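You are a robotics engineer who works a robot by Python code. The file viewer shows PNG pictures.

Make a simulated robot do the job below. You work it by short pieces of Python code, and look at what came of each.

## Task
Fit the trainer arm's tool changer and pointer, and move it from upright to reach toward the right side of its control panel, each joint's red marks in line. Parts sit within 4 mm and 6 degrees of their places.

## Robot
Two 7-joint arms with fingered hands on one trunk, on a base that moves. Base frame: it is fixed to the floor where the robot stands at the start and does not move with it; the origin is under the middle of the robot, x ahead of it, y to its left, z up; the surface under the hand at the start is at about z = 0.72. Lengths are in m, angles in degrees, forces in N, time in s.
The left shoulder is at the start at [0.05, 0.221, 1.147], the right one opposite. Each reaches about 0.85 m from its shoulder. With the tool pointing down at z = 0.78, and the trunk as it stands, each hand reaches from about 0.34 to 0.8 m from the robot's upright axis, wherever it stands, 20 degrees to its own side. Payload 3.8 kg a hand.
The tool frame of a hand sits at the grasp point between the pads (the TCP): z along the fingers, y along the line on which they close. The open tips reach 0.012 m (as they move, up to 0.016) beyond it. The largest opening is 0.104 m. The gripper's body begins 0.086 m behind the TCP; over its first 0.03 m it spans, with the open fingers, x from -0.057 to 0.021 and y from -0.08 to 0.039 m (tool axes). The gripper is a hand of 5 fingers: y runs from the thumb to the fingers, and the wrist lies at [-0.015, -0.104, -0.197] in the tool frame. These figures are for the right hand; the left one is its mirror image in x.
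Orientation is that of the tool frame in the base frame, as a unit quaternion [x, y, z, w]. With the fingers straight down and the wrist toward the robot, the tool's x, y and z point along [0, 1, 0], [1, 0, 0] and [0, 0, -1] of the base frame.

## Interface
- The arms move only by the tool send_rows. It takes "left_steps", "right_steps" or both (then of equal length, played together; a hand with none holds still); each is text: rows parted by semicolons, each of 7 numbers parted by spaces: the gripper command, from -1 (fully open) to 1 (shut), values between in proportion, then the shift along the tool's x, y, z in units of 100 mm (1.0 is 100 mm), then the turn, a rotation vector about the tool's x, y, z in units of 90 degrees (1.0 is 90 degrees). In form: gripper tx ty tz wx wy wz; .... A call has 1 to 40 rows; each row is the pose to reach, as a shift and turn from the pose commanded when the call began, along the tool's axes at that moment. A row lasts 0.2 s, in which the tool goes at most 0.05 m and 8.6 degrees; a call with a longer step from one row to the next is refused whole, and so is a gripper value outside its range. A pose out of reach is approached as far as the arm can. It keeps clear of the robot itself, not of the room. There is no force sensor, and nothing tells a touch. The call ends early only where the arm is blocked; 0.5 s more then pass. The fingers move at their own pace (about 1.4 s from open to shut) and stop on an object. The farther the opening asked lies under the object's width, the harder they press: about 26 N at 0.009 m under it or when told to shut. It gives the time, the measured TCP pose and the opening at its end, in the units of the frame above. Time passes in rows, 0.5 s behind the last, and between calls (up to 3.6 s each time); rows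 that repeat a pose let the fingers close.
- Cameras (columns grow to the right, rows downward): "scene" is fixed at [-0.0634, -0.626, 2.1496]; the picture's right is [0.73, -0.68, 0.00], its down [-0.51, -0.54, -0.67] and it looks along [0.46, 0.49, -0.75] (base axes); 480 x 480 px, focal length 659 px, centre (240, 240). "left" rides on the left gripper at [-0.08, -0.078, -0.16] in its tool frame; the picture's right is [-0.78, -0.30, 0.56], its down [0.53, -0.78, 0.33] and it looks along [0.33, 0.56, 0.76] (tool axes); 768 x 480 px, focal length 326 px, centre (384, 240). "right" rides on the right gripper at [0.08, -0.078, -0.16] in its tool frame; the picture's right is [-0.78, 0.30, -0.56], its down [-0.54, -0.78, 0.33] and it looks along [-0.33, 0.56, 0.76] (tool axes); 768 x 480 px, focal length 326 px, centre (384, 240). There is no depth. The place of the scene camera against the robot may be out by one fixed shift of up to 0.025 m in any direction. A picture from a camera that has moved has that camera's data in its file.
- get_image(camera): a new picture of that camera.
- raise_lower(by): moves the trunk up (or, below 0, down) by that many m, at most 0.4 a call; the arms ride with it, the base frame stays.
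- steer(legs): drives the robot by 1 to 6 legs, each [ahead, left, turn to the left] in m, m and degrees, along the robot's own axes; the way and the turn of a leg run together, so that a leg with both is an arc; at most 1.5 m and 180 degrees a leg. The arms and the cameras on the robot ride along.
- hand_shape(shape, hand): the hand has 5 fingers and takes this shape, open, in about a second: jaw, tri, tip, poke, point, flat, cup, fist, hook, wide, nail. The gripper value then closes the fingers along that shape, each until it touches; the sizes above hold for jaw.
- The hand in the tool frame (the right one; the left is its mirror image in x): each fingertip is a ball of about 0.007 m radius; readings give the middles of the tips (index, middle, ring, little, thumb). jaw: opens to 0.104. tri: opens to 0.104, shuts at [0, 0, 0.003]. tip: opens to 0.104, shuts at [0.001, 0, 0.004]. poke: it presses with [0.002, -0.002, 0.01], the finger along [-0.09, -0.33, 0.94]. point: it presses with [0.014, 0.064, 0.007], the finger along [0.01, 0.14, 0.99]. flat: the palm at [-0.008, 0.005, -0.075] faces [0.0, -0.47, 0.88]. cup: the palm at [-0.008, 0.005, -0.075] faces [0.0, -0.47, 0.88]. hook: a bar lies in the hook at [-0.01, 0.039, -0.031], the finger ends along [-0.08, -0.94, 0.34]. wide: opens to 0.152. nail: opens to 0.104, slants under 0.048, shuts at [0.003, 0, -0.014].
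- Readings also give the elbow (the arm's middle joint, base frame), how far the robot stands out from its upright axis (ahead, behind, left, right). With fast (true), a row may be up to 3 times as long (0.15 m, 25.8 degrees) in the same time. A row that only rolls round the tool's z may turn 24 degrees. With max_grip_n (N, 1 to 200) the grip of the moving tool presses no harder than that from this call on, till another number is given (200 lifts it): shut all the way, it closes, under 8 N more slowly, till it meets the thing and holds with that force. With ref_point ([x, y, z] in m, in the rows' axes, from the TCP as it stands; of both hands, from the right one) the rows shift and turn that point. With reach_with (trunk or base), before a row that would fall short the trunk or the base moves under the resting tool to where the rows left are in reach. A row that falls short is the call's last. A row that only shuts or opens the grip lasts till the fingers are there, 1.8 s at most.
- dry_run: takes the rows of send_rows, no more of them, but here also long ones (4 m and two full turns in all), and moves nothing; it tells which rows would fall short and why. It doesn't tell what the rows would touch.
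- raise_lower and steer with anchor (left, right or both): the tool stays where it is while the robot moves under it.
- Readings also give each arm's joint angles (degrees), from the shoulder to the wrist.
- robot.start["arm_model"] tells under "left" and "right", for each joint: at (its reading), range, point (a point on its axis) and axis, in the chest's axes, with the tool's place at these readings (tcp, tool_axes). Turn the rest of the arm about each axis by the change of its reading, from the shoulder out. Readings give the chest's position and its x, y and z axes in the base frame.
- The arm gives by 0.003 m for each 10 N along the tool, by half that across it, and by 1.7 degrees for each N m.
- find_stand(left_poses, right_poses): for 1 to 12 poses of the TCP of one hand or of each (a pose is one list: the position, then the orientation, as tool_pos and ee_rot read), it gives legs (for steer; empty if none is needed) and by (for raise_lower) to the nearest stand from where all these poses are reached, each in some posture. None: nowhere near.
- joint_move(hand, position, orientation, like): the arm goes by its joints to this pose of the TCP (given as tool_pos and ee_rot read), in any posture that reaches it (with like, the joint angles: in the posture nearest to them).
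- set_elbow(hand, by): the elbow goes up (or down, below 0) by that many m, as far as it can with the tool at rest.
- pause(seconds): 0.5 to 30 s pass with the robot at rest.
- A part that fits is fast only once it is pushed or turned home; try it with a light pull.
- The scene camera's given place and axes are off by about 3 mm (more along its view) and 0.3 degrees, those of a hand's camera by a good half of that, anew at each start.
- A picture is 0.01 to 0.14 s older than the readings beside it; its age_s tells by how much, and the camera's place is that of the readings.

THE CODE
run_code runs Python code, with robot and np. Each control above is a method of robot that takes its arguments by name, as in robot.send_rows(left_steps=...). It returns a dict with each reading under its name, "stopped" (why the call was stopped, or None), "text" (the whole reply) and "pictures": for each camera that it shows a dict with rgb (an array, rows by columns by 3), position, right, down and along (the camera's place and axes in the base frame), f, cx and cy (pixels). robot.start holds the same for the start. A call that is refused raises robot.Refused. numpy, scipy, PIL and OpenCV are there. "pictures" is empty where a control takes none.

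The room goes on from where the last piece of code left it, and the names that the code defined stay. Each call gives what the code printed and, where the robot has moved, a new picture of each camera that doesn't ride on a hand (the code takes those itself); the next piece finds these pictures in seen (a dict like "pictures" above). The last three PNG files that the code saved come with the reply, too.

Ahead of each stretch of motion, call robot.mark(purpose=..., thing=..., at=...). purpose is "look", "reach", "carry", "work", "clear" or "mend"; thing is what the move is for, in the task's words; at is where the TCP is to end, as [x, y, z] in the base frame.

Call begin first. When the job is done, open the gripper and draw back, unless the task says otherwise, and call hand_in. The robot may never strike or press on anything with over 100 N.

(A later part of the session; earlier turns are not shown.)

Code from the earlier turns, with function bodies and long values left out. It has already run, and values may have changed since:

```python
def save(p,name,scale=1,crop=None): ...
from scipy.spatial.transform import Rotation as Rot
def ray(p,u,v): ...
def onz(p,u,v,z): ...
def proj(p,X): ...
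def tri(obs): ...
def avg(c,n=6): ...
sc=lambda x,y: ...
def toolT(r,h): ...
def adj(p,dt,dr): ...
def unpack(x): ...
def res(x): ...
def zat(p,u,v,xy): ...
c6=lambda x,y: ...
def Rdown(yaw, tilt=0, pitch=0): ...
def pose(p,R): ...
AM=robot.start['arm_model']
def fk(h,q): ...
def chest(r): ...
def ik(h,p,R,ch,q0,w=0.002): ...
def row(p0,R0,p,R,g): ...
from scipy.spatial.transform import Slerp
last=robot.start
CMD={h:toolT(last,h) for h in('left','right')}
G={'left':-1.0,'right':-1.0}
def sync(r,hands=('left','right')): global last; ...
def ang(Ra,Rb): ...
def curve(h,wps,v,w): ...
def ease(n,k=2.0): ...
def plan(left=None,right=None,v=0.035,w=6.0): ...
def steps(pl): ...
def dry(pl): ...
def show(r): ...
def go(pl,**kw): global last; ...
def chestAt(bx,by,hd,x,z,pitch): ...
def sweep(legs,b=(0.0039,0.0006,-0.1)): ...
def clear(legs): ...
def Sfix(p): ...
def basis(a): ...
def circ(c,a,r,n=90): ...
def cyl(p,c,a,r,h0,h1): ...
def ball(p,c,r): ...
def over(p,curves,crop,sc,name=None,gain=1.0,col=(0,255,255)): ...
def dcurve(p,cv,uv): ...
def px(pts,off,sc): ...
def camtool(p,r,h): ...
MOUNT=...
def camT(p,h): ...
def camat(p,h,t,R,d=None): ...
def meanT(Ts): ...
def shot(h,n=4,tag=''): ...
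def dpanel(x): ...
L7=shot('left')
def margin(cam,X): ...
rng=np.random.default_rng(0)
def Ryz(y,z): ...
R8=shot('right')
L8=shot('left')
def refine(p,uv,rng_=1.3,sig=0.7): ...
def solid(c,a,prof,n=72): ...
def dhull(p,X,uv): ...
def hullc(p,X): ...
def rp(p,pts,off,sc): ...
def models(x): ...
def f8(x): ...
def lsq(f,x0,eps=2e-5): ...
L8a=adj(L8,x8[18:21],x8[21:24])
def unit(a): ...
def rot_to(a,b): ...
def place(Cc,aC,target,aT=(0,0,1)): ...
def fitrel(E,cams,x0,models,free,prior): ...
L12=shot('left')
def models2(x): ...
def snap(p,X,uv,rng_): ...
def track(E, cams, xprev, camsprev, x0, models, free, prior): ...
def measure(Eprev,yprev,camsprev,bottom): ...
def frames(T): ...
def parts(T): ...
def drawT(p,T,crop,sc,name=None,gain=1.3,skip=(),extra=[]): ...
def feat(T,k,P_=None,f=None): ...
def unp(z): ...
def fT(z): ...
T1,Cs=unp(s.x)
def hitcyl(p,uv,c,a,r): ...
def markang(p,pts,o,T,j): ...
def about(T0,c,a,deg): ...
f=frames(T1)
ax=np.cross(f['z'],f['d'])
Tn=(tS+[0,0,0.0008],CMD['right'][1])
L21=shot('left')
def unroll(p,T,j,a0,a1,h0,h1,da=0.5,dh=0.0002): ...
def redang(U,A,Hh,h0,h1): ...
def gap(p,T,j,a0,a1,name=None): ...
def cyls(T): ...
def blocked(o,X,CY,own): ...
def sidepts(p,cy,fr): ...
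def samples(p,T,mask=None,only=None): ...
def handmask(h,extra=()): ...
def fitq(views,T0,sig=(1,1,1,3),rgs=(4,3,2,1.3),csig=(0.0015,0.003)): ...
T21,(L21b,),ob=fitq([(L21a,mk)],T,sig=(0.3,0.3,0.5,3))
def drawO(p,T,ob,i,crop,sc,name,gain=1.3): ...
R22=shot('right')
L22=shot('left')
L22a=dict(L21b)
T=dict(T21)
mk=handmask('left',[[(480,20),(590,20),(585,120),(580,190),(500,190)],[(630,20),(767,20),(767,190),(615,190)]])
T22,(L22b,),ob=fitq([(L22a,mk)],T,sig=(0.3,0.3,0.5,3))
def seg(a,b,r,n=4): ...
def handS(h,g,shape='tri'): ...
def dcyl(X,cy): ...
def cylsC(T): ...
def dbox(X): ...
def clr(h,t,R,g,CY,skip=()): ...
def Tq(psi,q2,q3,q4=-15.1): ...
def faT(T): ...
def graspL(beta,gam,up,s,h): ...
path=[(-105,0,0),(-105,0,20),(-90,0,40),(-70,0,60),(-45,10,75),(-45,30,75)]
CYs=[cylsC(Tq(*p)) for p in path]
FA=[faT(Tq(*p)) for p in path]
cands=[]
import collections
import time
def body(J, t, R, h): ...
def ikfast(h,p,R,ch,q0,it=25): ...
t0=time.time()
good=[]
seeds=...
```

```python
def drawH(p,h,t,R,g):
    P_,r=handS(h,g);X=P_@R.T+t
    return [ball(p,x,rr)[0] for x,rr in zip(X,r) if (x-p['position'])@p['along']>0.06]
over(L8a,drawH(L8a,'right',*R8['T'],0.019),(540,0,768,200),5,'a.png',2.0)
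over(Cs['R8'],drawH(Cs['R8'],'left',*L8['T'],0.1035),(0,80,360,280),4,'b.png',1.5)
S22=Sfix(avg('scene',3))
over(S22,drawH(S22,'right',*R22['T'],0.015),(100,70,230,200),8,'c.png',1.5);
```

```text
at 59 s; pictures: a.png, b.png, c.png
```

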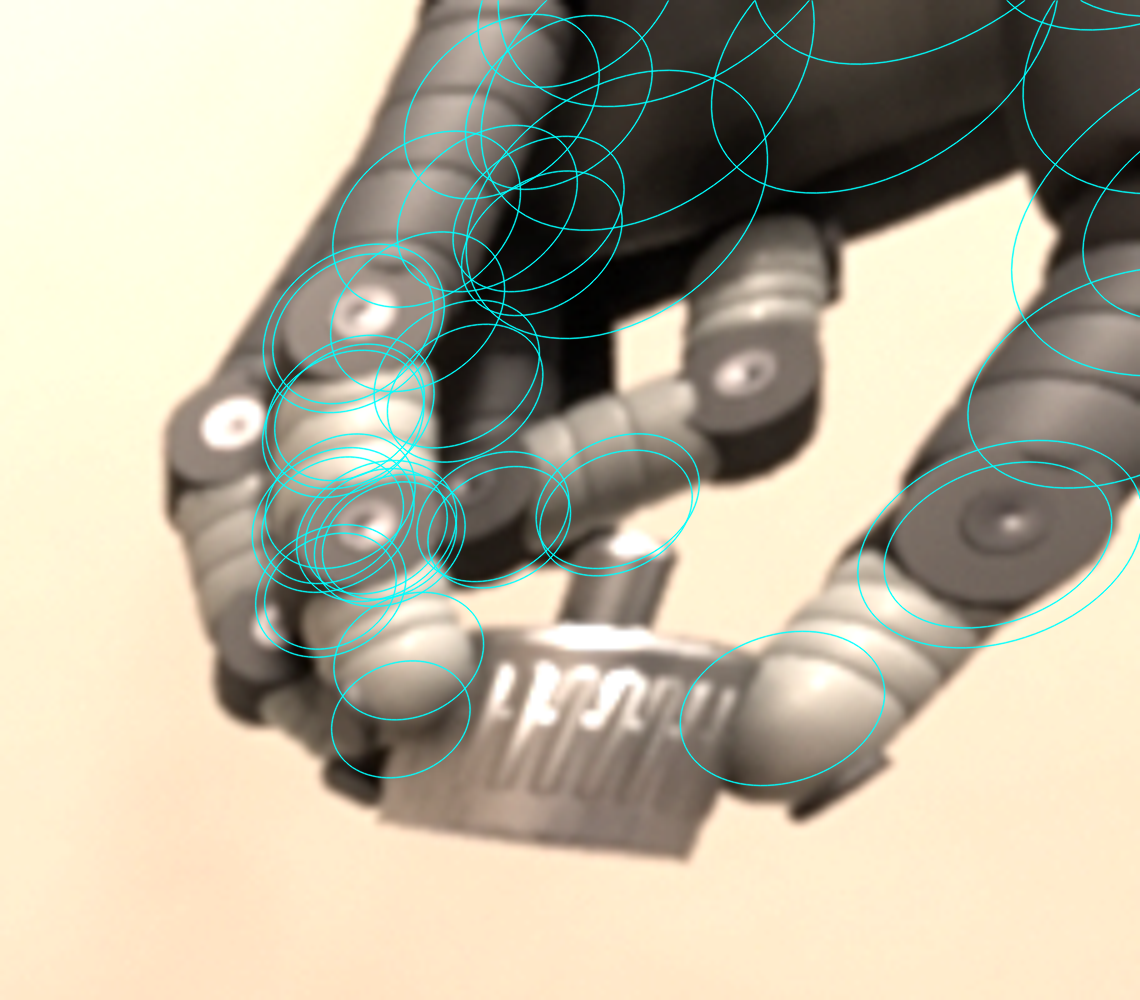

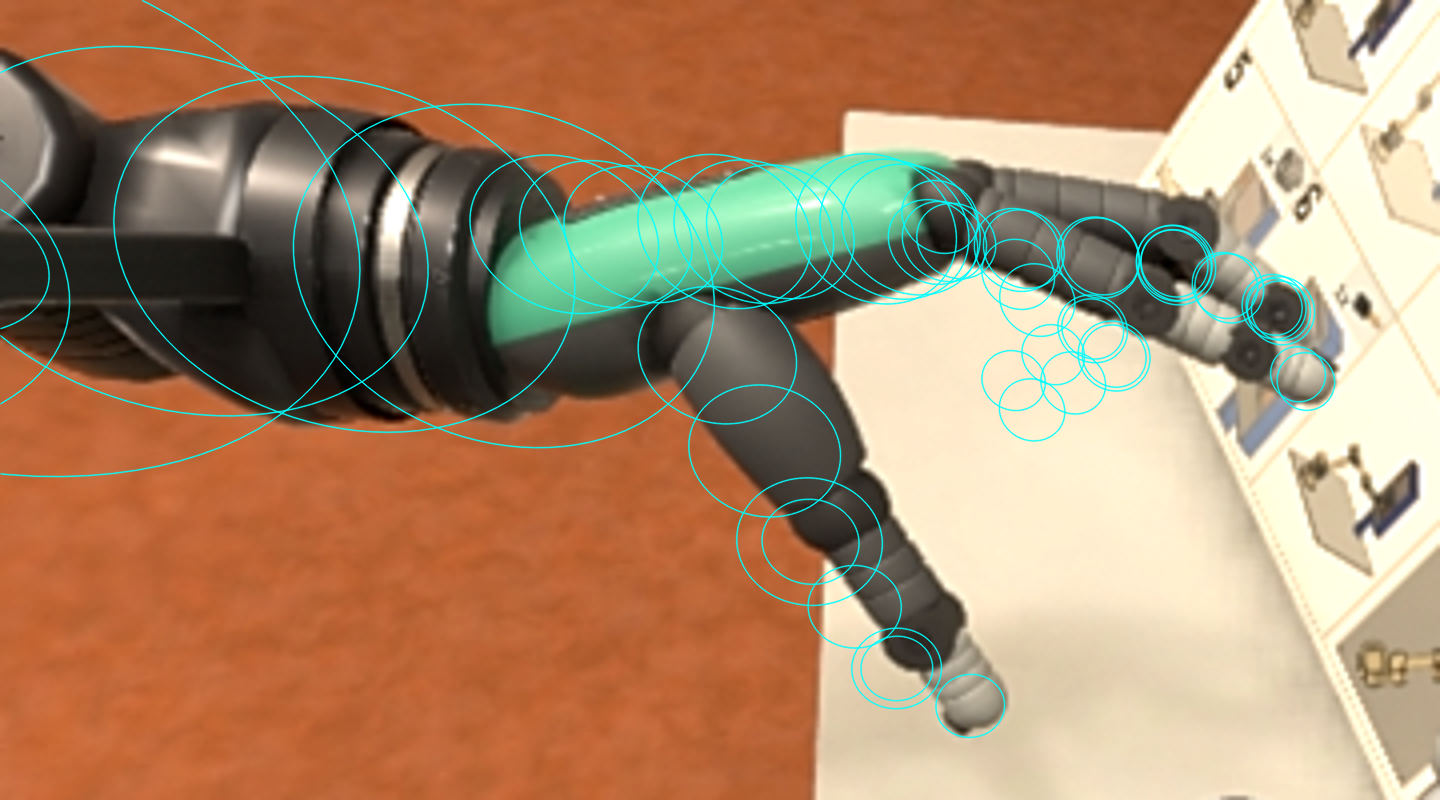

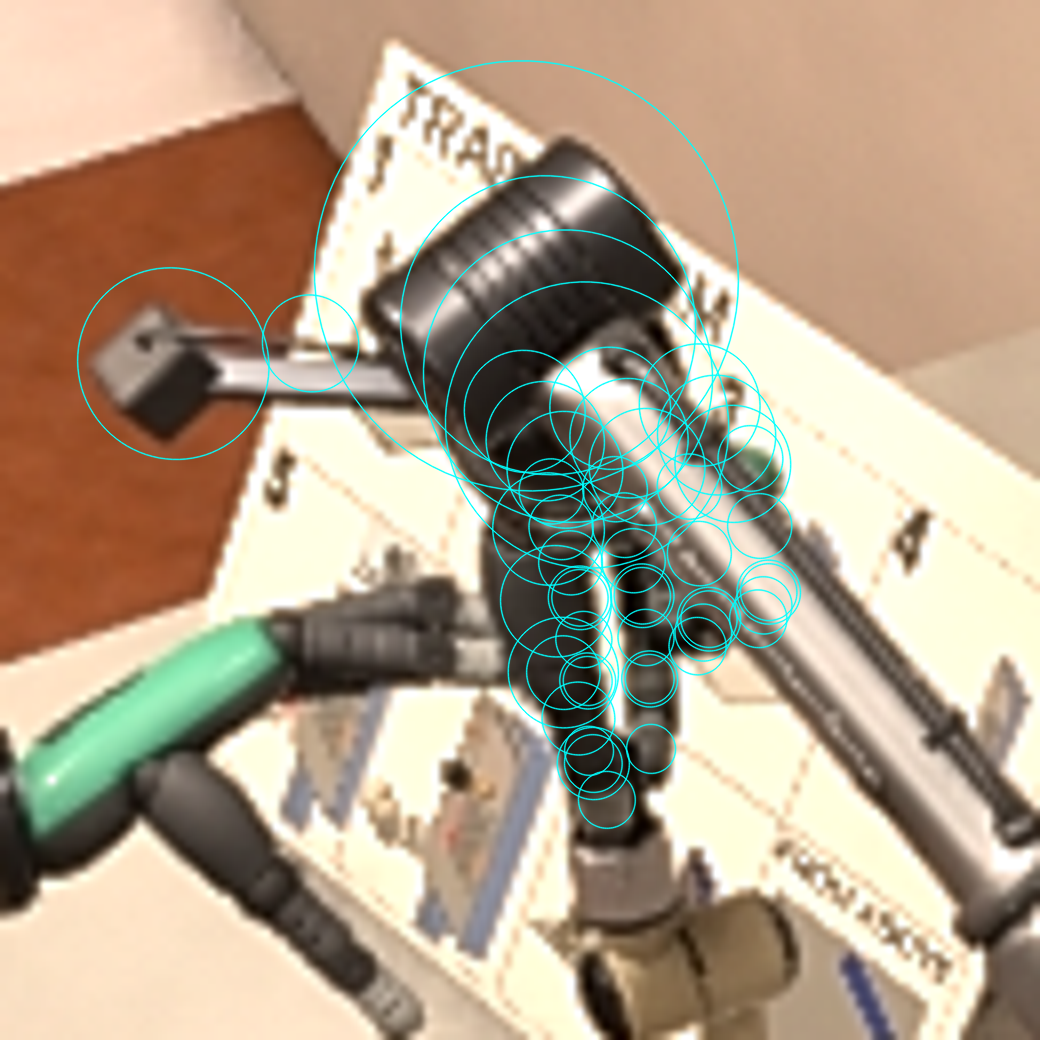

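```python
best=[]
for beta in(248,252,256,260):
  for gam in(-12,-16,-20,-24,-28):
    for s in(0.055,0.06,0.065,0.07):
        tl,Rl=graspL(beta,gam,-1,s,'right');o,Q=FA[0]
        c=min(min(clr('right',o+Q@tl-Q@Rl[:,2]*b,Q@Rl,0.045,CYs[0],('fa',))[0] for b in(0,0.015,0.03,0.045)),clr('right',FA[5][0]+FA[5][1]@tl,FA[5][1]@Rl,0.045,CYs[5],('fa',))[0])
        best.append((round(c,4),beta,gam,s))
print(sorted(best)[::-1][:14])
tl,Rl=graspL(255,-16,-1,0.06,'right')
GR=[(o+Q@tl,Q@Rl) for o,Q in FA]
print(GR[0],GR[-1])
pre=(GR[0][0]-GR[0][1][:,2]*0.06,GR[0][1])
PR,rR=handS('right',0.045);XR=np.vstack([PR@R.T+t for t,R in [pre]+GR]);rRR=np.tile(rR,7)
PL,rL=handS('left',0.1035)
f5=frames(Tq(-45,30,75));f0=frames(Tq(-105,0,0))
tg=np.array([[0.575,0.285,0.74],[0.61,0.31,0.74],f0['S']+0.03*f0['n'],f0['E']+0.03*f0['n'],f0['W']+0.01*f0['n']-[0,0,0.02],f5['E']+0.03*f5['n'],f5['W'],f5['F']+0.08*f5['u3']])
def dsheet(X):
    n_=unit([-0.265,0,0.142]);return (X-[0.733,0.4,0.7175])@n_+np.maximum(0.39-X[:,1],0)
res_=[]
for i in range(60000):
    az=rng.uniform(112,150);d=rng.uniform(0.2,0.3);cz=rng.uniform(0.98,1.14)
    R=Rdown(rng.uniform(-70,30),rng.uniform(-80,40),rng.uniform(-70,20))
    c=np.array([0.61+d*np.cos(np.radians(az)),0.283+d*np.sin(np.radians(az)),cz]);t=c-R@MOUNT['left']['p']
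    cam=camat(L7,'left',t,R);m=margin(cam,tg)
    if m<18: continue
    X=PL@R.T+t;cl=(np.linalg.norm(X[:,None]-XR[None],axis=-1)-rL[:,None]-rRR[None]).min()
    cl2=min((dsheet(X)-rL).min(),min((dcyl(X,cy)-rL).min() for cy in CYs[0].values()))
    if cl<0.035 or cl2<0.03: continue
    res_.append((m,cl,cl2,az,d,cz,t,R))
print(len(res_))
for x in sorted(res_,key=lambda x:np.hypot(x[4],x[5]-0.8)*600+ang(x[7],CMD['left'][1])*0.4-x[3]*0.3)[:14]:
    q,e,J=ikfast('left',x[6],x[7],chest(last),last['left_joint angles'])
    print(np.round(x[:6],2),x[6].round(3),'y',x[7][:,1].round(2),'z',x[7][:,2].round(2),'turn',round(ang(x[7],CMD['left'][1])),q.round().astype(int),round(e,1))
```

```text
[(np.float64(0.0128), 256, -28, 0.065), (np.float64(0.0122), 260, -28, 0.065), (np.float64(0.0121), 256, -24, 0.06), (np.float64(0.0121), 248, -28, 0.07), (np.float64(0.0117), 252, -28, 0.065), (np.float64(0.0115), 260, -24, 0.06), (np.float64(0.0113), 256, -20, 0.055), (np.float64(0.0113), 248, -24, 0.065), (np.float64(0.0111), 252, -28, 0.07), (np.float64(0.0108), 252, -24, 0.06), (np.float64(0.0106), 260, -20, 0.055), (np.float64(0.0106), 260, -28, 0.06), (np.float64(0.0106), 248, -28, 0.065), (np.float64(0.0105), 248, -20, 0.06)]
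(array([0.6037, 0.2849, 1.0035]), array([[ 0.2387,  0.5   ,  0.8325],
       [-0.1378,  0.866 , -0.4806],
       [-0.9613, -0.    ,  0.2756]])) (array([0.6954, 0.1876, 0.9104]), array([[-0.4813,  0.3598,  0.7993],
       [ 0.8579,  0.0062,  0.5138],
       [ 0.1799,  0.933 , -0.3117]]))
1536
[ 22.     0.04   0.09 140.08   0.24   1.  ] [0.594 0.412 0.907] y [0.8  0.01 0.6 ] z [ 0.49 -0.58 -0.65] turn 18 [ 15   9 -20  73  96 -43 -61] 0.0
[ 34.     0.05   0.1  144.72   0.26   0.99] [0.562 0.415 0.888] y [0.83 0.28 0.49] z [ 0.54 -0.61 -0.57] turn 7 [  5   9 -17  80  96 -35 -50] 0.0
[ 28.     0.05   0.04 122.05   0.22   0.99] [0.629 0.367 0.898] y [ 0.71 -0.37  0.6 ] z [ 0.16 -0.75 -0.64] turn 38 [ 57  -8 -18   6 102 -75 -94] 43.8
[ 30.     0.05   0.09 140.69   0.24   1.01] [0.575 0.418 0.889] y [0.86 0.3  0.4 ] z [ 0.5  -0.63 -0.6 ] turn 11 [  9  12 -22  79  90 -32 -36] 0.0
[ 25.     0.04   0.11 148.16   0.27   0.99] [0.543 0.425 0.88 ] y [0.8  0.36 0.48] z [ 0.6  -0.56 -0.58] turn 11 [  0  10 -16  85  96 -30 -50] 0.0
[ 23.     0.05   0.06 127.6    0.22   1.02] [0.611 0.381 0.899] y [ 0.85 -0.23  0.47] z [ 0.19 -0.7  -0.69] turn 29 [ 34   5 -27  49  98 -59 -60] 0.0
[ 31.     0.05   0.07 136.33   0.25   1.  ] [0.586 0.395 0.898] y [ 0.81 -0.16  0.57] z [ 0.34 -0.67 -0.67] turn 25 [ 22   8 -22  63  98 -55 -64] 0.0
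[ 25.     0.08   0.1  134.73   0.27   0.99] [0.577 0.423 0.888] y [0.86 0.2  0.47] z [ 0.45 -0.75 -0.48] turn 7 [ 16   5 -13  62 103 -51 -56] 0.0
[ 19.58   0.05   0.09 140.9    0.27   0.99] [0.54  0.391 0.865] y [0.93 0.21 0.31] z [ 0.35 -0.78 -0.51] turn 16 [  9  10 -19  72  97 -47 -41] 0.0
[ 21.39   0.05   0.09 136.24   0.26   0.99] [0.547 0.396 0.857] y [0.95 0.26 0.18] z [ 0.31 -0.81 -0.49] turn 23 [ 12  11 -21  69  95 -46 -31] 0.0
[ 41.     0.06   0.1  135.04   0.24   1.03] [0.589 0.412 0.906] y [0.91 0.1  0.41] z [ 0.37 -0.66 -0.65] turn 15 [ 18  13 -25  74  90 -42 -38] 0.0
[ 22.     0.04   0.09 129.12   0.2    1.04] [0.653 0.404 0.946] y [ 0.7  -0.39  0.6 ] z [ 0.43 -0.43 -0.79] turn 42 [ 34   8 -30  62  91 -48 -69] 0.0
[ 25.     0.04   0.05 112.15   0.22   0.99] [0.672 0.369 0.923] y [ 0.29 -0.68  0.67] z [ 0.3  -0.6  -0.74] turn 66 [  60  -10  -26    6  102  -79 -116] 40.1
[ 33.     0.04   0.08 130.5    0.2    1.06] [0.606 0.405 0.912] y [0.95 0.15 0.27] z [ 0.3  -0.65 -0.7 ] turn 21 [ 24  15 -32  75  77 -39 -15] 0.0
at 59 s; pictures: none, as the robot has not moved
```

```python
Tc=Tq(-105.1,-0.1,-0.2,-15.1);fc=frames(Tc);CYc=cylsC(Tc)
tl,Rl=graspL(254,-22,-1,0.06,'right');o,Q=faT(Tc);tG,RG=o+Q@tl,Q@Rl
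pre=tG-RG[:,2]*0.045
RLb=Ryz([0.85,0.22,0.47],[0.47,-0.68,-0.56]);tLb=np.array([0.578,0.425,0.897])
cam=camat(L7,'left',tLb,RLb);print(cam['position'],margin(cam,tg),proj(cam,tg).round())
rel=about(Tn,f['W'],ax,-15.5)
sl=Slerp([0,1],Rot.from_matrix([rel[1],RG]));Rs=lambda u:sl(u).as_matrix()
saveC,saveG=CMD['right'],G['right'];CMD['right']=rel;G['right']=0.04
wp=[(rel[0]+fc['u3']*0.052,Rs(0.03),0.04),([0.545,0.325,1.18],Rs(0.22),0.04),([0.513,0.325,1.11],Rs(0.55),0.1),([0.522,0.322,1.02],Rs(0.88),0.13),(pre,RG,0.13)]
plA=plan(left=[(tLb,RLb)],right=wp,v=0.03,w=6.5)
q=last['right_joint angles']
for x,xl in zip(plA['right'],plA['left']):
    q,e,J=ikfast('right',x[0],x[1],chest(last),q,12)
    XL=PL@xl[1].T+xl[0];X=PR@x[1].T+x[0]
    c=clr('right',x[0],x[1],0.05,CYc)
    print(x[0].round(3),'trainer %.3f %s body %.3f left %.3f'%(c[0],c[1],body(J,x[0],x[1],'right'),(np.linalg.norm(X[:,None]-XL[None],axis=-1)-rR[:,None]-rL[None]).min()),q.round().astype(int),round(e,1))
CMD['right'],G['right']=saveC,saveG
dry(plA)
```

```text
[0.4197 0.461  1.0057] 24.0 [[537. 457.]
 [491. 421.]
 [548. 395.]
 [613. 229.]
 [653.  67.]
 [634. 226.]
 [595. 220.]
 [629. 207.]]
[0.588 0.309 1.132] trainer 0.013 pb body 0.196 left 0.090 [ 67  41 -56 115  57 -98  46] 0.0
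[0.589 0.316 1.159] trainer 0.020 ps body 0.208 left 0.107 [ 79  42 -66 112  64 -96  48] 0.0
[0.589 0.321 1.173] trainer 0.022 ps body 0.210 left 0.119 [ 89  42 -75 111  68 -94  50] 0.0
[0.576 0.323 1.177] trainer 0.017 ps body 0.191 left 0.129 [ 98  39 -84 113  69 -93  53] 0.0
[0.558 0.325 1.179] trainer 0.015 ps body 0.162 left 0.139 [107  35 -92 116  70 -95  58] 0.0
[0.544 0.325 1.18 ] trainer 0.020 ps body 0.138 left 0.147 [ 114   30 -100  117   70  -95   61] 0.0
[0.536 0.325 1.175] trainer 0.023 ps body 0.118 left 0.150 [ 119   24 -106  118   71  -96   64] 0.0
[0.528 0.325 1.164] trainer 0.027 ps body 0.100 left 0.138 [ 122   18 -111  119   70  -96   67] 0.0
[0.521 0.325 1.15 ] trainer 0.034 ps body 0.072 left 0.122 [ 124   11 -115  119   70  -97   70] 0.0
[0.516 0.325 1.133] trainer 0.035 pb body 0.045 left 0.103 [ 124    4 -120  118   69  -98   73] 0.0
[0.513 0.325 1.117] trainer 0.038 pb body 0.029 left 0.086 [ 123   -3 -124  116   68 -101   74] 0.0
[0.513 0.325 1.102] trainer 0.039 cb body 0.024 left 0.072 [ 120   -8 -127  114   66 -104   75] 0.0
[0.514 0.325 1.086] trainer 0.040 cb body 0.019 left 0.059 [ 116  -13 -130  111   62 -108   74] 0.0
[0.515 0.324 1.07 ] trainer 0.042 wr2 body 0.015 left 0.048 [ 111  -17 -135  108   60 -111   74] 2.1
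[0.516 0.324 1.053] trainer 0.039 wr2 body 0.011 left 0.042 [ 107  -19 -140  104   58 -111   73] 18.3
[0.519 0.323 1.036] trainer 0.038 wr2 body 0.009 left 0.044 [ 100  -19 -143   99   53 -111   70] 36.7
[0.522 0.322 1.02 ] trainer 0.041 wr2 body 0.026 left 0.047 [  92  -19 -143   94   45 -111   65] 58.9
[0.539 0.316 1.003] trainer 0.040 wr2 body 0.030 left 0.055 [  83  -18 -143   89   29 -111   55] 101.7
[0.561 0.309 0.991] trainer 0.024 el2 body 0.057 left 0.067 [  70   -3 -139   84   -4 -111   35] 94.1
[0.568 0.307 0.986] trainer 0.019 el2 body 0.071 left 0.067 [  48   13 -109   82  -50 -111    9] 27.5
[20, 20] right hand would fall short: row 16, 17, 18, 19, 20 (row 16: joint 2, 6 at its end (1 is at the shoulder); short by 0.008 m and 3.0 degrees; another posture of the arm reaches the last pose; with reach_with the robot looks for a place from which the rows are in reach)
left fingertips at the last pose, as now bent (base frame): [[0.627, 0.432, 0.928], [0.631, 0.443, 0.916], [0.634, 0.458, 0.907], [0.625, 0.481, 0.906], [0.527, 0.412, 0.87]]
right fingertips at the last pose, as now bent (base frame): [[0.579, 0.316, 0.982], [0.572, 0.318, 0.998], [0.504, 0.341, 0.986], [0.496, 0.343, 0.996], [0.56, 0.293, 0.989]]
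at 59 s; pictures: scene
```

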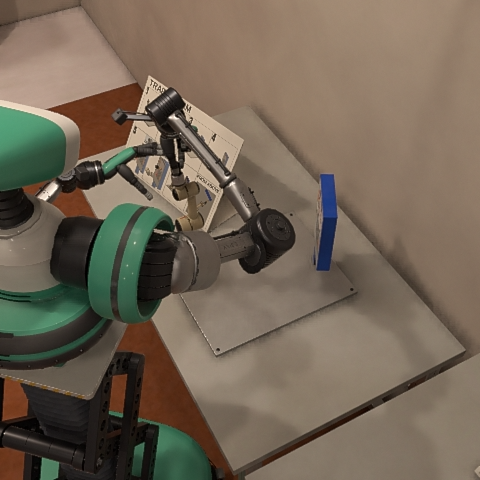

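```python
path1=[(-105.1,0,0),(-105.1,0,25),(-105.1,0,50),(-105.1,10,70),(-105.1,30,75)]
CY1=[cylsC(Tq(*p)) for p in path1];FA1=[faT(Tq(*p)) for p in path1]
good=[]
for beta in range(165,290,10):
  for gam in(-30,-20,-10,0,10,20,30,40):
    best=None
    for s in(0.05,0.055,0.06,0.065,0.07,0.075):
        tl,Rl=graspL(beta,gam,1,s,'left');o,Q=FA1[0];o5,Q5=FA1[-1]
        c=min([clr('left',o+Q@tl-Q@Rl[:,2]*b,Q@Rl,0.045,CY1[0],('fa',))[0] for b in(0,0.02)]+[clr('left',o5+Q5@tl,Q5@Rl,0.045,CY1[-1],('fa',))[0]])
        if best is None or c>best[0]: best=(c,s)
    if best[0]<0.005: continue
    tl,Rl=graspL(beta,gam,1,best[1],'left');q=last['left_joint angles'];qs=[];cl=9
    for o,Q in FA1:
        q,e,J=ikfast('left',o+Q@tl,Q@Rl,chest(last),q,22 if not qs else 14)
        if e>1.5: break
        qs.append(q);cl=min(cl,body(J,o+Q@tl,Q@Rl,'left'))
    print(beta,gam,best[1],'hand %.3f body %.3f n=%d'%(best[0],cl,len(qs)),'turn',round(ang(FA1[0][1]@Rl,CMD['left'][1])),*( [qs[0].round().astype(int),qs[-1].round().astype(int)] if qs else []))
```

```text
165 -10 0.075 hand 0.007 body 9.000 n=0 turn 80
165 0 0.065 hand 0.012 body 9.000 n=0 turn 74
165 10 0.06 hand 0.019 body 9.000 n=0 turn 68
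165 20 0.055 hand 0.019 body 9.000 n=0 turn 63
165 30 0.055 hand 0.018 body 0.077 n=4 turn 59 [ 59  -8 -44  27 100 -81 -27] [ 69 -11 -93  74  41 -78  32]
165 40 0.055 hand 0.016 body 0.064 n=4 turn 57 [ 55  -1 -50  45  96 -75 -20] [ 69 -15 -96  73  34 -82  31]
175 -10 0.075 hand 0.007 body 9.000 n=0 turn 73
175 0 0.065 hand 0.013 body 9.000 n=0 turn 66
175 10 0.06 hand 0.019 body 0.030 n=5 turn 60 [ 52  -8 -33  24 105 -81 -22] [ 55 -16 -94  74  16 -80  42]
175 20 0.055 hand 0.018 body 0.080 n=4 turn 55 [ 48  -3 -39  40 102 -75 -17] [ 62  -2 -86  85  33 -72  38]
175 30 0.055 hand 0.018 body 0.076 n=4 turn 51 [ 48   2 -44  52  97 -70 -12] [ 63  -6 -90  84  27 -77  39]
175 40 0.05 hand 0.015 body 0.062 n=4 turn 49 [ 48   5 -47  60  89 -67  -8] [ 62 -10 -93  81  20 -82  37]
185 -10 0.07 hand 0.008 body 0.035 n=5 turn 67 [ 41  -8 -23  31 112 -78 -16] [ 43  -3 -82  86  12 -64  40]
185 0 0.065 hand 0.015 body 0.025 n=5 turn 60 [ 39  -4 -29  42 109 -73 -13] [ 45  -6 -87  85   5 -70  41]
185 10 0.06 hand 0.020 body 0.013 n=5 turn 53 [ 38   0 -34  51 104 -68 -10] [ 45 -10 -90  82  -2 -76  41]
185 20 0.055 hand 0.018 body -0.000 n=5 turn 48 [ 39   4 -38  59  97 -64  -6] [ 44 -14 -93  77  -9 -81  39]
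185 30 0.055 hand 0.016 body -0.018 n=5 turn 44 [ 40   7 -42  67  90 -61  -1] [ 41 -18 -95  71 -18 -85  36]
185 40 0.05 hand 0.010 body 0.043 n=4 turn 42 [ 41   9 -45  73  81 -60   4] [ 53  -6 -90  87   2 -82  40]
195 -10 0.07 hand 0.010 body 0.006 n=5 turn 62 [ 28  -4 -24  53 112 -66 -10] [ 31   1 -75  91  -2 -55  33]
195 0 0.06 hand 0.017 body -0.002 n=5 turn 54 [ 28   0 -28  59 106 -61  -8] [ 32  -1 -79  91 -11 -61  36]
195 10 0.06 hand 0.020 body -0.016 n=5 turn 47 [ 29   4 -32  67  99 -57  -2] [ 33  -5 -84  87 -20 -68  38]
195 20 0.055 hand 0.019 body -0.028 n=5 turn 42 [ 31   7 -37  73  90 -54   4] [ 33  -9 -88  82 -28 -73  38]
195 30 0.05 hand 0.013 body -0.031 n=5 turn 38 [ 32  10 -41  78  80 -53  10] [ 32 -12 -90  76 -36 -77  37]
205 -10 0.07 hand 0.008 body -0.009 n=5 turn 57 [ 19  -2 -24  66 110 -54  -9] [ 16   1 -65  94 -11 -41  21]
205 0 0.065 hand 0.015 body -0.010 n=5 turn 50 [ 20   2 -28  72 102 -49  -3] [ 17   0 -70  93 -26 -47  29]
205 10 0.055 hand 0.019 body -0.009 n=5 turn 43 [ 21   6 -32  77  93 -46   4] [ 19  -2 -75  90 -37 -53  35]
205 20 0.05 hand 0.015 body -0.017 n=5 turn 38 [ 24  10 -37  82  81 -44  13] [ 21  -4 -80  85 -46 -61  39]
205 30 0.05 hand 0.010 body -0.032 n=5 turn 34 [ 26  11 -40  87  67 -46  24] [ 23  -9 -85  78 -54 -68  42]
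215 -10 0.075 hand 0.008 body -0.009 n=5 turn 55 [ 11  -2 -24  76 109 -42  -9] [  2  -2 -54  93  -9 -24   2]
215 0 0.065 hand 0.013 body -0.009 n=5 turn 47 [ 13   4 -29  82  99 -37   0] [  0  -4 -56  93 -34 -26  16]
215 10 0.055 hand 0.018 body -0.010 n=5 turn 40 [ 15   8 -34  86  85 -33  13] [  2  -3 -62  90 -56 -33  34]
215 20 0.05 hand 0.016 body -0.014 n=5 turn 35 [ 18  11 -37  91  67 -35  28] [  9  -3 -71  85 -67 -45  47]
215 30 0.05 hand 0.008 body -0.022 n=5 turn 33 [ 19  10 -38  95  50 -42  38] [ 15  -6 -80  77 -72 -58  52]
225 -10 0.075 hand 0.006 body -0.009 n=5 turn 53 [  4  -3 -25  83 109 -31 -13] [ -4  -3 -48  90  22 -10 -36]
225 0 0.07 hand 0.012 body -0.016 n=5 turn 46 [  7   5 -32  89  93 -23   5] [-11  -9 -45  89 -16  -5 -14]
225 10 0.06 hand 0.015 body -0.008 n=4 turn 40 [ 10   9 -36  94  66 -23  30] [ -4  -2 -46  99 -23 -16  21]
225 20 0.05 hand 0.015 body -0.010 n=5 turn 36 [ 10   8 -35  97  45 -31  43] [  0  -4 -62  82 -97 -33  68]
225 30 0.05 hand 0.007 body -0.017 n=5 turn 34 [ 12   7 -36 100  30 -41  52] [ 11  -5 -77  73 -91 -53  69]
235 0 0.075 hand 0.011 body -0.009 n=5 turn 47 [  4   6 -36  95  75  -9  22] [ -5  -3 -51  83  14  11 -36]
235 10 0.065 hand 0.012 body -0.032 n=5 turn 42 [  1   2 -32  99  40 -20  46] [-18 -17 -37  80 -27  19 -19]
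235 20 0.05 hand 0.012 body -0.008 n=3 turn 39 [  2   1 -33 101  22 -29  57] [ -5  -3 -41 101 -32 -17  53]
235 30 0.05 hand 0.008 body -0.018 n=5 turn 38 [  6   2 -36 104  10 -40  65] [  13   -5  -79   67 -104  -57   87]
245 0 0.075 hand 0.007 body -0.009 n=5 turn 50 [ -6  -6 -30  97  53  -7  28] [  3   1 -59  74  19  28 -32]
245 10 0.07 hand 0.010 body -0.022 n=5 turn 46 [ -7  -8 -29 102  16 -18  57] [-11 -13 -40  71 -15  33 -24]
245 20 0.055 hand 0.010 body -0.012 n=2 turn 44 [ -5  -6 -32 104  -1 -28  71] [ -9  -7 -37 102 -31 -18  73]
245 30 0.05 hand 0.009 body -0.026 n=5 turn 44 [  1  -2 -37 105 -10 -41  79] [  18   -7  -86   57 -110  -67  102]
255 10 0.075 hand 0.010 body 9.000 n=0 turn 52
255 20 0.06 hand 0.011 body -0.030 n=5 turn 51 [-10 -13 -33 104 -27 -27  88] [  23   -6  -93   51 -114  -70  120]
255 30 0.05 hand 0.012 body -0.039 n=5 turn 51 [ -2  -6 -40 105 -30 -44  96] [  21  -14  -91   40 -113  -79  117]
265 10 0.075 hand 0.010 body 9.000 n=0 turn 59
265 20 0.065 hand 0.012 body 9.000 n=0 turn 58
265 30 0.05 hand 0.011 body -0.029 n=4 turn 59 [ -3 -10 -44 102 -48 -49 110] [  20   -7  -84   55 -107  -78  132]
265 40 0.07 hand 0.005 body -0.042 n=4 turn 62 [  7  -9 -49 104 -39 -68 104] [  18  -17  -84   46 -104  -86  125]
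at 59 s; pictures: none, as the robot has not moved
```

```python
def multi(h,poses,g=0):
    return robot.dry_run(**{h+'_steps':'; '.join(row(*CMD[h],t,R,g) for t,R in poses)})['text'].split('\n')[0][:260]
for beta,gam,s in[(195,0,0.065),(205,0,0.065),(215,0,0.065),(225,0,0.07),(235,0,0.075),(205,10,0.06),(215,10,0.06),(225,10,0.06)]:
    tl,Rl=graspL(beta,gam,1,s,'left');ps=[]
    for p in[(0,0),(0,15),(0,30),(0,45),(0,60),(0,75),(10,75),(20,75),(30,75)]:
        o,Q=faT(Tq(-105.1,*p));ps.append((o+Q@tl,Q@Rl))
    ps=[(ps[0][0]-ps[0][1][:,2]*0.045,ps[0][1])]+ps
    print(beta,gam,s,multi('left',ps))
    print('   wrist',[(t+R@[0.015,-0.104,-0.197]).round(2) for t,R in(ps[1],ps[6],ps[9])],'cam',[(t+R@MOUNT['left']['p']).round(2) for t,R in(ps[1],ps[6],ps[9])])
```

```text
195 0 0.065 every row is in reach
   wrist [array([0.5 , 0.48, 0.99]), array([0.46, 0.32, 1.12]), array([0.42, 0.17, 1.07])] cam [array([0.53, 0.45, 1.09]), array([0.46, 0.21, 1.11]), array([0.43, 0.08, 1.02])]
205 0 0.065 every row is in reach
   wrist [array([0.47, 0.46, 0.99]), array([0.43, 0.32, 1.09]), array([0.39, 0.18, 1.04])] cam [array([0.5 , 0.43, 1.09]), array([0.44, 0.21, 1.09]), array([0.41, 0.09, 1.  ])]
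215 0 0.065 every row is in reach
   wrist [array([0.44, 0.44, 0.99]), array([0.41, 0.32, 1.06]), array([0.38, 0.2 , 1.01])] cam [array([0.48, 0.41, 1.09]), array([0.42, 0.21, 1.07]), array([0.39, 0.1 , 0.97])]
225 0 0.07 every row is in reach
   wrist [array([0.42, 0.4 , 1.  ]), array([0.39, 0.31, 1.02]), array([0.36, 0.2 , 0.98])] cam [array([0.46, 0.39, 1.09]), array([0.41, 0.2 , 1.04]), array([0.38, 0.11, 0.94])]
235 0 0.075 every row is in reach
   wrist [array([0.4 , 0.37, 1.  ]), array([0.38, 0.29, 0.99]), array([0.36, 0.21, 0.94])] cam [array([0.44, 0.36, 1.1 ]), array([0.4 , 0.19, 1.01]), array([0.37, 0.11, 0.91])]
205 10 0.06 every row is in reach
   wrist [array([0.47, 0.46, 1.02]), array([0.42, 0.29, 1.1 ]), array([0.39, 0.15, 1.04])] cam [array([0.5 , 0.41, 1.11]), array([0.44, 0.19, 1.08]), array([0.41, 0.07, 0.98])]
215 10 0.06 every row is in reach
   wrist [array([0.44, 0.44, 1.02]), array([0.4 , 0.29, 1.06]), array([0.37, 0.17, 1.  ])] cam [array([0.48, 0.39, 1.11]), array([0.43, 0.18, 1.06]), array([0.4 , 0.08, 0.95])]
225 10 0.06 every row is in reach
   wrist [array([0.42, 0.4 , 1.02]), array([0.38, 0.28, 1.03]), array([0.36, 0.18, 0.97])] cam [array([0.47, 0.37, 1.11]), array([0.41, 0.18, 1.03]), array([0.39, 0.09, 0.93])]
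at 59 s; pictures: scene
```

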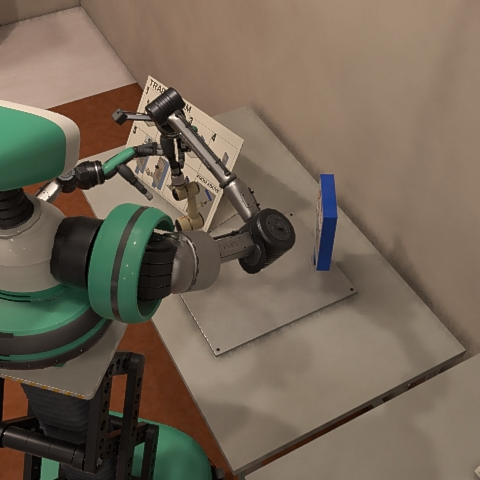

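```python
sync(last,('left',));CMD['left']=meanT([L22['T'],L21['T'],L12['T']])
tl,Rl=graspL(215,3,1,0.067,'left');o,Q=faT(Tc);tG,RG=o+Q@tl,Q@Rl
pre=tG-RG[:,2]*0.04
Rw=Rdown(45,18);tw=np.array([0.70,0.15,1.14])
sl=Slerp([0,1],Rot.from_matrix([rel[1],Rw]));Rs=lambda u:sl(u).as_matrix()
saveC,saveG=CMD['right'],G['right'];CMD['right']=rel;G['right']=0.04
wpR=[(rel[0]+fc['u3']*0.04+[0.004,-0.004,0],Rs(0.05),0.04),(rel[0]+fc['u3']*0.07+[0.035,-0.035,0],Rs(0.25),0.04),(tw,Rw,0.1)]
wpL=[(pre+[-0.004,0.03,0.005],Slerp([0,1],Rot.from_matrix([CMD['left'][1],RG]))(0.8).as_matrix(),-0.1),(pre,RG,0.1)]
plA=plan(left=wpL,right=wpR,v=0.025,w=6)
for x,xl in zip(plA['right'],plA['left']):
    gl=0.052*(1-xl[2]);PL_,rL_=handS('left',gl);XL=PL_@xl[1].T+xl[0];X=PR@x[1].T+x[0]
    c=clr('right',x[0],x[1],0.05,CYc);c2=clr('left',xl[0],xl[1],gl,CYc)
    print(x[0].round(3),'R %.3f %s  L %.3f %s  hands %.3f'%(*c,*c2,(np.linalg.norm(X[:,None]-XL[None],axis=-1)-rR[:,None]-rL_[None]).min()))
CMD['right'],G['right']=saveC,saveG
dry(plA)
for a in(0,25,50,75):
    T=Tq(-105.1,0,a);o,Q=faT(T);t,R=o+Q@tl,Q@Rl;PL_,rL_=handS('left',0.02);XL=PL_@R.T+t;X=PR@Rw.T+tw
    print(a,'right-trainer',clr('right',tw,Rw,0.05,cylsC(T)),'hands',(np.linalg.norm(X[:,None]-XL[None],axis=-1)-rR[:,None]-rL_[None]).min(),clr('left',t,R,0.02,cylsC(T),('fa',)))
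print(proj(camat(R22,'right',tw,Rw),[fc['E'],fc['W'],fc['S']]),proj(camat(L22,'left',pre,RG),[fc['E'],fc['W'],fc['S']]))
```

```text
[0.586 0.309 1.129] R 0.013 pb  L 0.074 el2  hands 0.088
[0.589 0.313 1.149] R 0.020 pb  L 0.075 el2  hands 0.099
[0.598 0.311 1.169] R 0.021 ps  L 0.074 el2  hands 0.115
[0.617 0.298 1.186] R 0.037 ps  L 0.072 wr2  hands 0.136
[0.633 0.282 1.189] R 0.053 ps  L 0.065 wr2  hands 0.149
[0.647 0.266 1.189] R 0.070 ps  L 0.058 wr2  hands 0.160
[0.66  0.247 1.187] R 0.088 ps  L 0.051 wr2  hands 0.171
[0.672 0.226 1.182] R 0.108 pb  L 0.043 wr2  hands 0.182
[0.682 0.203 1.173] R 0.125 pb  L 0.035 wr2  hands 0.191
[0.692 0.178 1.159] R 0.133 wr1  L 0.026 wr2  hands 0.197
[0.698 0.157 1.145] R 0.140 wr1  L 0.020 wr2  hands 0.199
[0.7  0.15 1.14] R 0.143 wr1  L 0.019 wr2  hands 0.199
[12, 12] every row is in reach
left fingertips at the last pose, as now bent (base frame): [[0.647, 0.34, 1.02], [0.648, 0.34, 1.003], [0.647, 0.345, 0.986], [0.638, 0.362, 0.972], [0.536, 0.301, 1.014]]
right fingertips at the last pose, as now bent (base frame): [[0.702, 0.167, 1.139], [0.713, 0.154, 1.134], [0.727, 0.117, 1.196], [0.735, 0.106, 1.196], [0.687, 0.14, 1.139]]
0 right-trainer (np.float64(0.1424379755911715), 'wr1') hands 0.1720568708644331 (np.float64(0.010826050278628142), 'wr1')
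25 right-trainer (np.float64(0.13472530725838974), 'wr1') hands 0.1609981527093701 (np.float64(0.010826050278628232), 'wr1')
50 right-trainer (np.float64(0.12719602532758267), 'ps') hands 0.15588920226305408 (np.float64(0.010826050278628176), 'wr1')
75 right-trainer (np.float64(0.15972817769378345), 'panel') hands 0.15934456085159934 (np.float64(0.010826050278628204), 'wr1')
[[205.8081 275.8759]
 [184.1535 222.9559]
 [221.3914 313.6131]] [[355.0601 348.2435]
 [475.1754 276.2657]
 [248.4166 411.6236]]
at 59 s; pictures: scene
```

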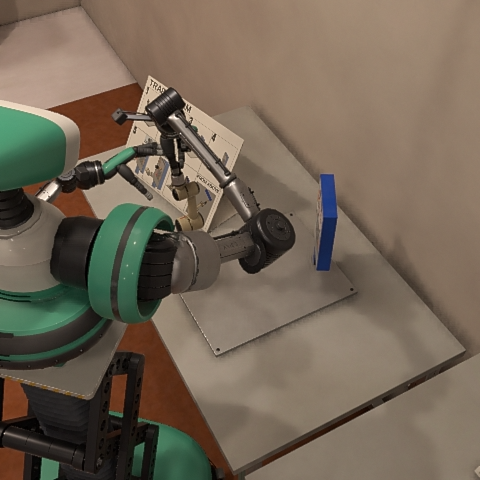

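```python
robot.mark(purpose='clear',thing='pointer',at=list(tw))
r=go({'right':[(rel[0],rel[1],1.0),(rel[0],rel[1],0.04)]})
robot.mark(purpose='reach',thing="trainer arm's forearm",at=list(tG))
r=robot.hand_shape(shape='tri',hand='left');last=r
plA=plan(left=wpL,right=wpR,v=0.025,w=6)
r=go(plA);print(r['left_fingertips'])
R23=shot('right');L23=shot('left')
a=drawT(R23,Tc,(100,130,420,400),4,'a.png',1.1)
t,R=L23['T'];tips=np.array(last['left_fingertips'])@R.T+t
b=drawT(L23,Tc,(250,100,650,480),3,'b.png',1.5,extra=[ball(L23,tips[i],0.007)[0] for i in(0,1,4)])
```

```text
left [0.5981 0.4044 1.0254] err mm [-0.   0.9 -0.3] deg [-0.1  0.1 -0. ] gap 0.1035 q [12.4, 12.0, -20.4, 93.3, 85.3, -35.8, -24.3] elbow [0.0857, 0.4493, 1.0262]
right [0.5849 0.3073 1.1229] err mm [-1.3  0.4  1.1] deg [-0.2  0.2  0.2] gap 0.0505 q [56.2, 35.3, -45.3, 115.5, 49.0, -104.7, 40.5] elbow [0.5432, -0.0276, 1.1785]
stopped None base [0.1465, 0.1634, 31.7] chest [0.1258, 0.1535, 1.3052] [0.8495, 0.5272, -0.0188] t 60.9
left [0.5912 0.3242 1.0134] err mm [-0.   0.2  0.3] deg [-0.2 -0.1 -0. ] gap 0.0447 q [14.3, 11.3, -30.4, 85.0, 101.4, -36.6, 3.1] elbow [0.1021, 0.4463, 1.0303]
right [0.6983 0.1496 1.1415] err mm [-1.7 -0.4  1.5] deg [ 0.   0.1 -0.2] gap 0.0472 q [26.0, 77.7, -15.7, 110.5, 91.1, -63.2, 16.0] elbow [0.4748, -0.2233, 1.2541]
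stopped None base [0.1465, 0.1635, 31.7] chest [0.1269, 0.1528, 1.3048] [0.8495, 0.5273, -0.0186] t 64.8
[[-0.0086, 0.0285, 0.0036], [0.0091, 0.0293, 0.0043], [0.0257, -0.0068, -0.0562], [0.0353, -0.0084, -0.0618], [0.0005, -0.0294, 0.0025]]
at 65 s; pictures: scene, a.png, b.png
```

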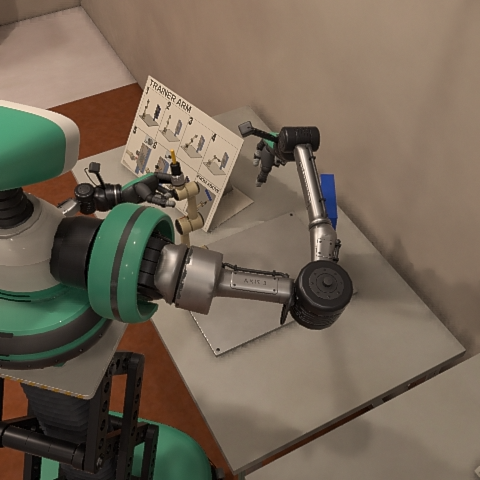

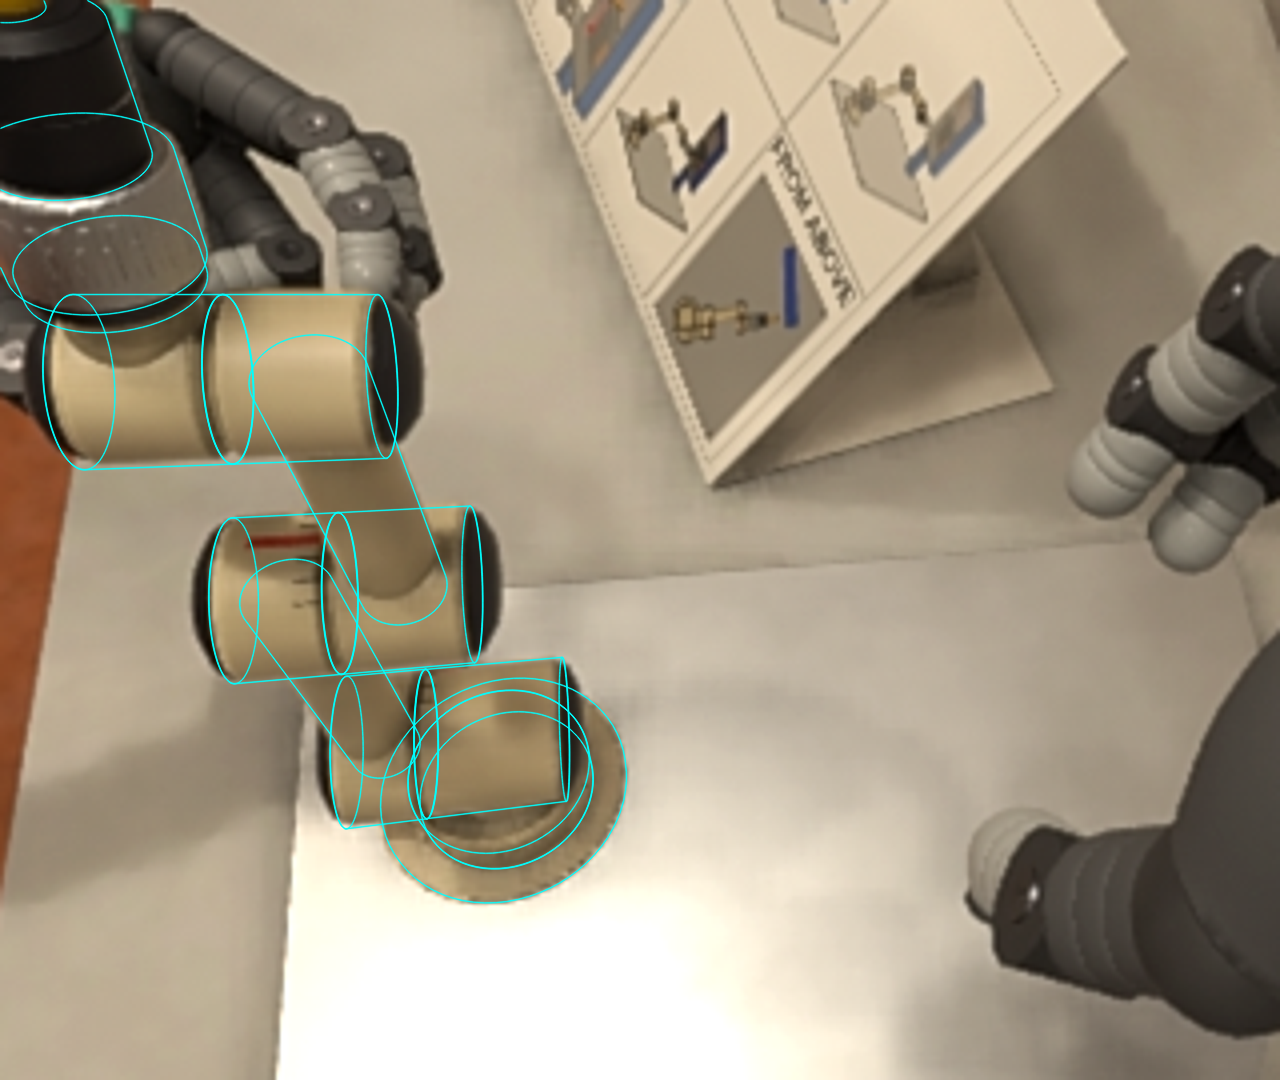

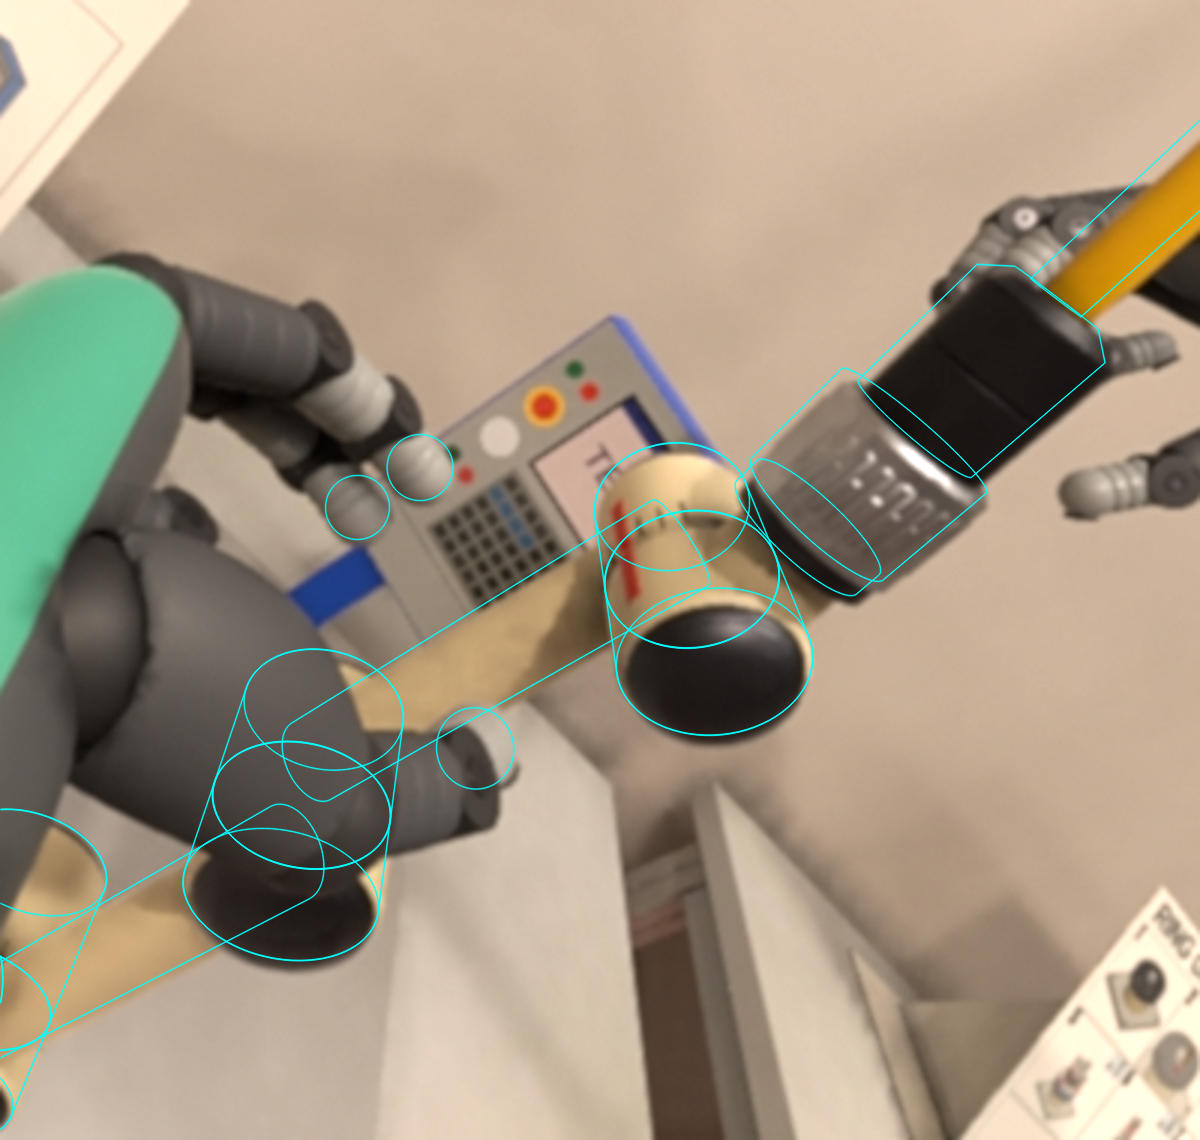

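```python
robot.mark(purpose='reach',thing="trainer arm's forearm",at=list(tG))
tG2=tG+[-0.0006,-0.0004,0]
pl=plan(left=[(tG2,RG,0.25)],v=0.014);pl['left']+=[(tG2,RG,1.0)]
r=go(pl);print(r['left_fingertips'])
GL=(tG2,RG);Ex=fc['E'];ax=np.cross(fc['z'],fc['d'])
robot.mark(purpose='work',thing="trainer arm's elbow joint",at=list(about(GL,Ex,ax,75)[0]))
r=go({'left':[(*about(GL,Ex,ax,a),1.0) for a in(1.5,5,10,15,18.5,20)]});print(r['left_fingertips'])
R24=shot('right');L24=shot('left')
T=Tq(-105.1,0,19)
drawT(R24,T,(60,100,380,400),4,'a.png',1.1);drawT(L24,T,(250,100,650,480),3,'b.png',1.5);
```

```text
left [0.6043 0.2839 1.012 ] err mm [ 0.1 -2.1  0.8] deg [-0.1 -0.3 -0.1] gap 0.0144 q [16.6, 10.3, -37.4, 84.1, 102.4, -30.0, 3.1] elbow [0.1109, 0.442, 1.0323]
right [0.6983 0.1492 1.1411] err mm [-1.7 -0.8  1.1] deg [ 0.   0.1 -0.2] gap 0.0473 q [26.2, 77.6, -15.7, 110.5, 90.9, -63.4, 16.1] elbow [0.473, -0.2259, 1.2541]
stopped None base [0.1465, 0.1634, 31.7] chest [0.1262, 0.1517, 1.306] [0.8496, 0.5271, -0.0186] t 67.7
[[-0.008, 0.0139, 0.004], [0.0095, 0.0149, 0.0035], [0.0255, -0.008, -0.0604], [0.0368, -0.0083, -0.0676], [-0.0007, -0.014, 0.0019]]
left [0.6039 0.2622 1.0076] err mm [ 5.7 -1.6 -0. ] deg [-0.5  0.6 -0.3] gap 0.0082 q [20.6, 15.4, -46.1, 91.4, 80.9, -22.6, 12.9] elbow [0.1109, 0.4704, 1.0421]
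right [0.7017 0.15   1.1397] err mm [ 1.7  0.  -0.3] deg [ 0.1  0.2 -0.3] gap 0.0473 q [26.3, 77.6, -15.7, 110.5, 90.9, -63.4, 16.1] elbow [0.473, -0.2259, 1.2541]
stopped None base [0.1467, 0.1635, 31.7] chest [0.1312, 0.1524, 1.3051] [0.8495, 0.5272, -0.0212] t 69.4
[[-0.0106, 0.0099, 0.0028], [0.0082, 0.0048, 0.0018], [0.0249, -0.0039, -0.0658], [0.0374, -0.0069, -0.0712], [-0.0036, 0.0013, -0.0021]]
at 70 s; pictures: scene, a.png, b.png
```

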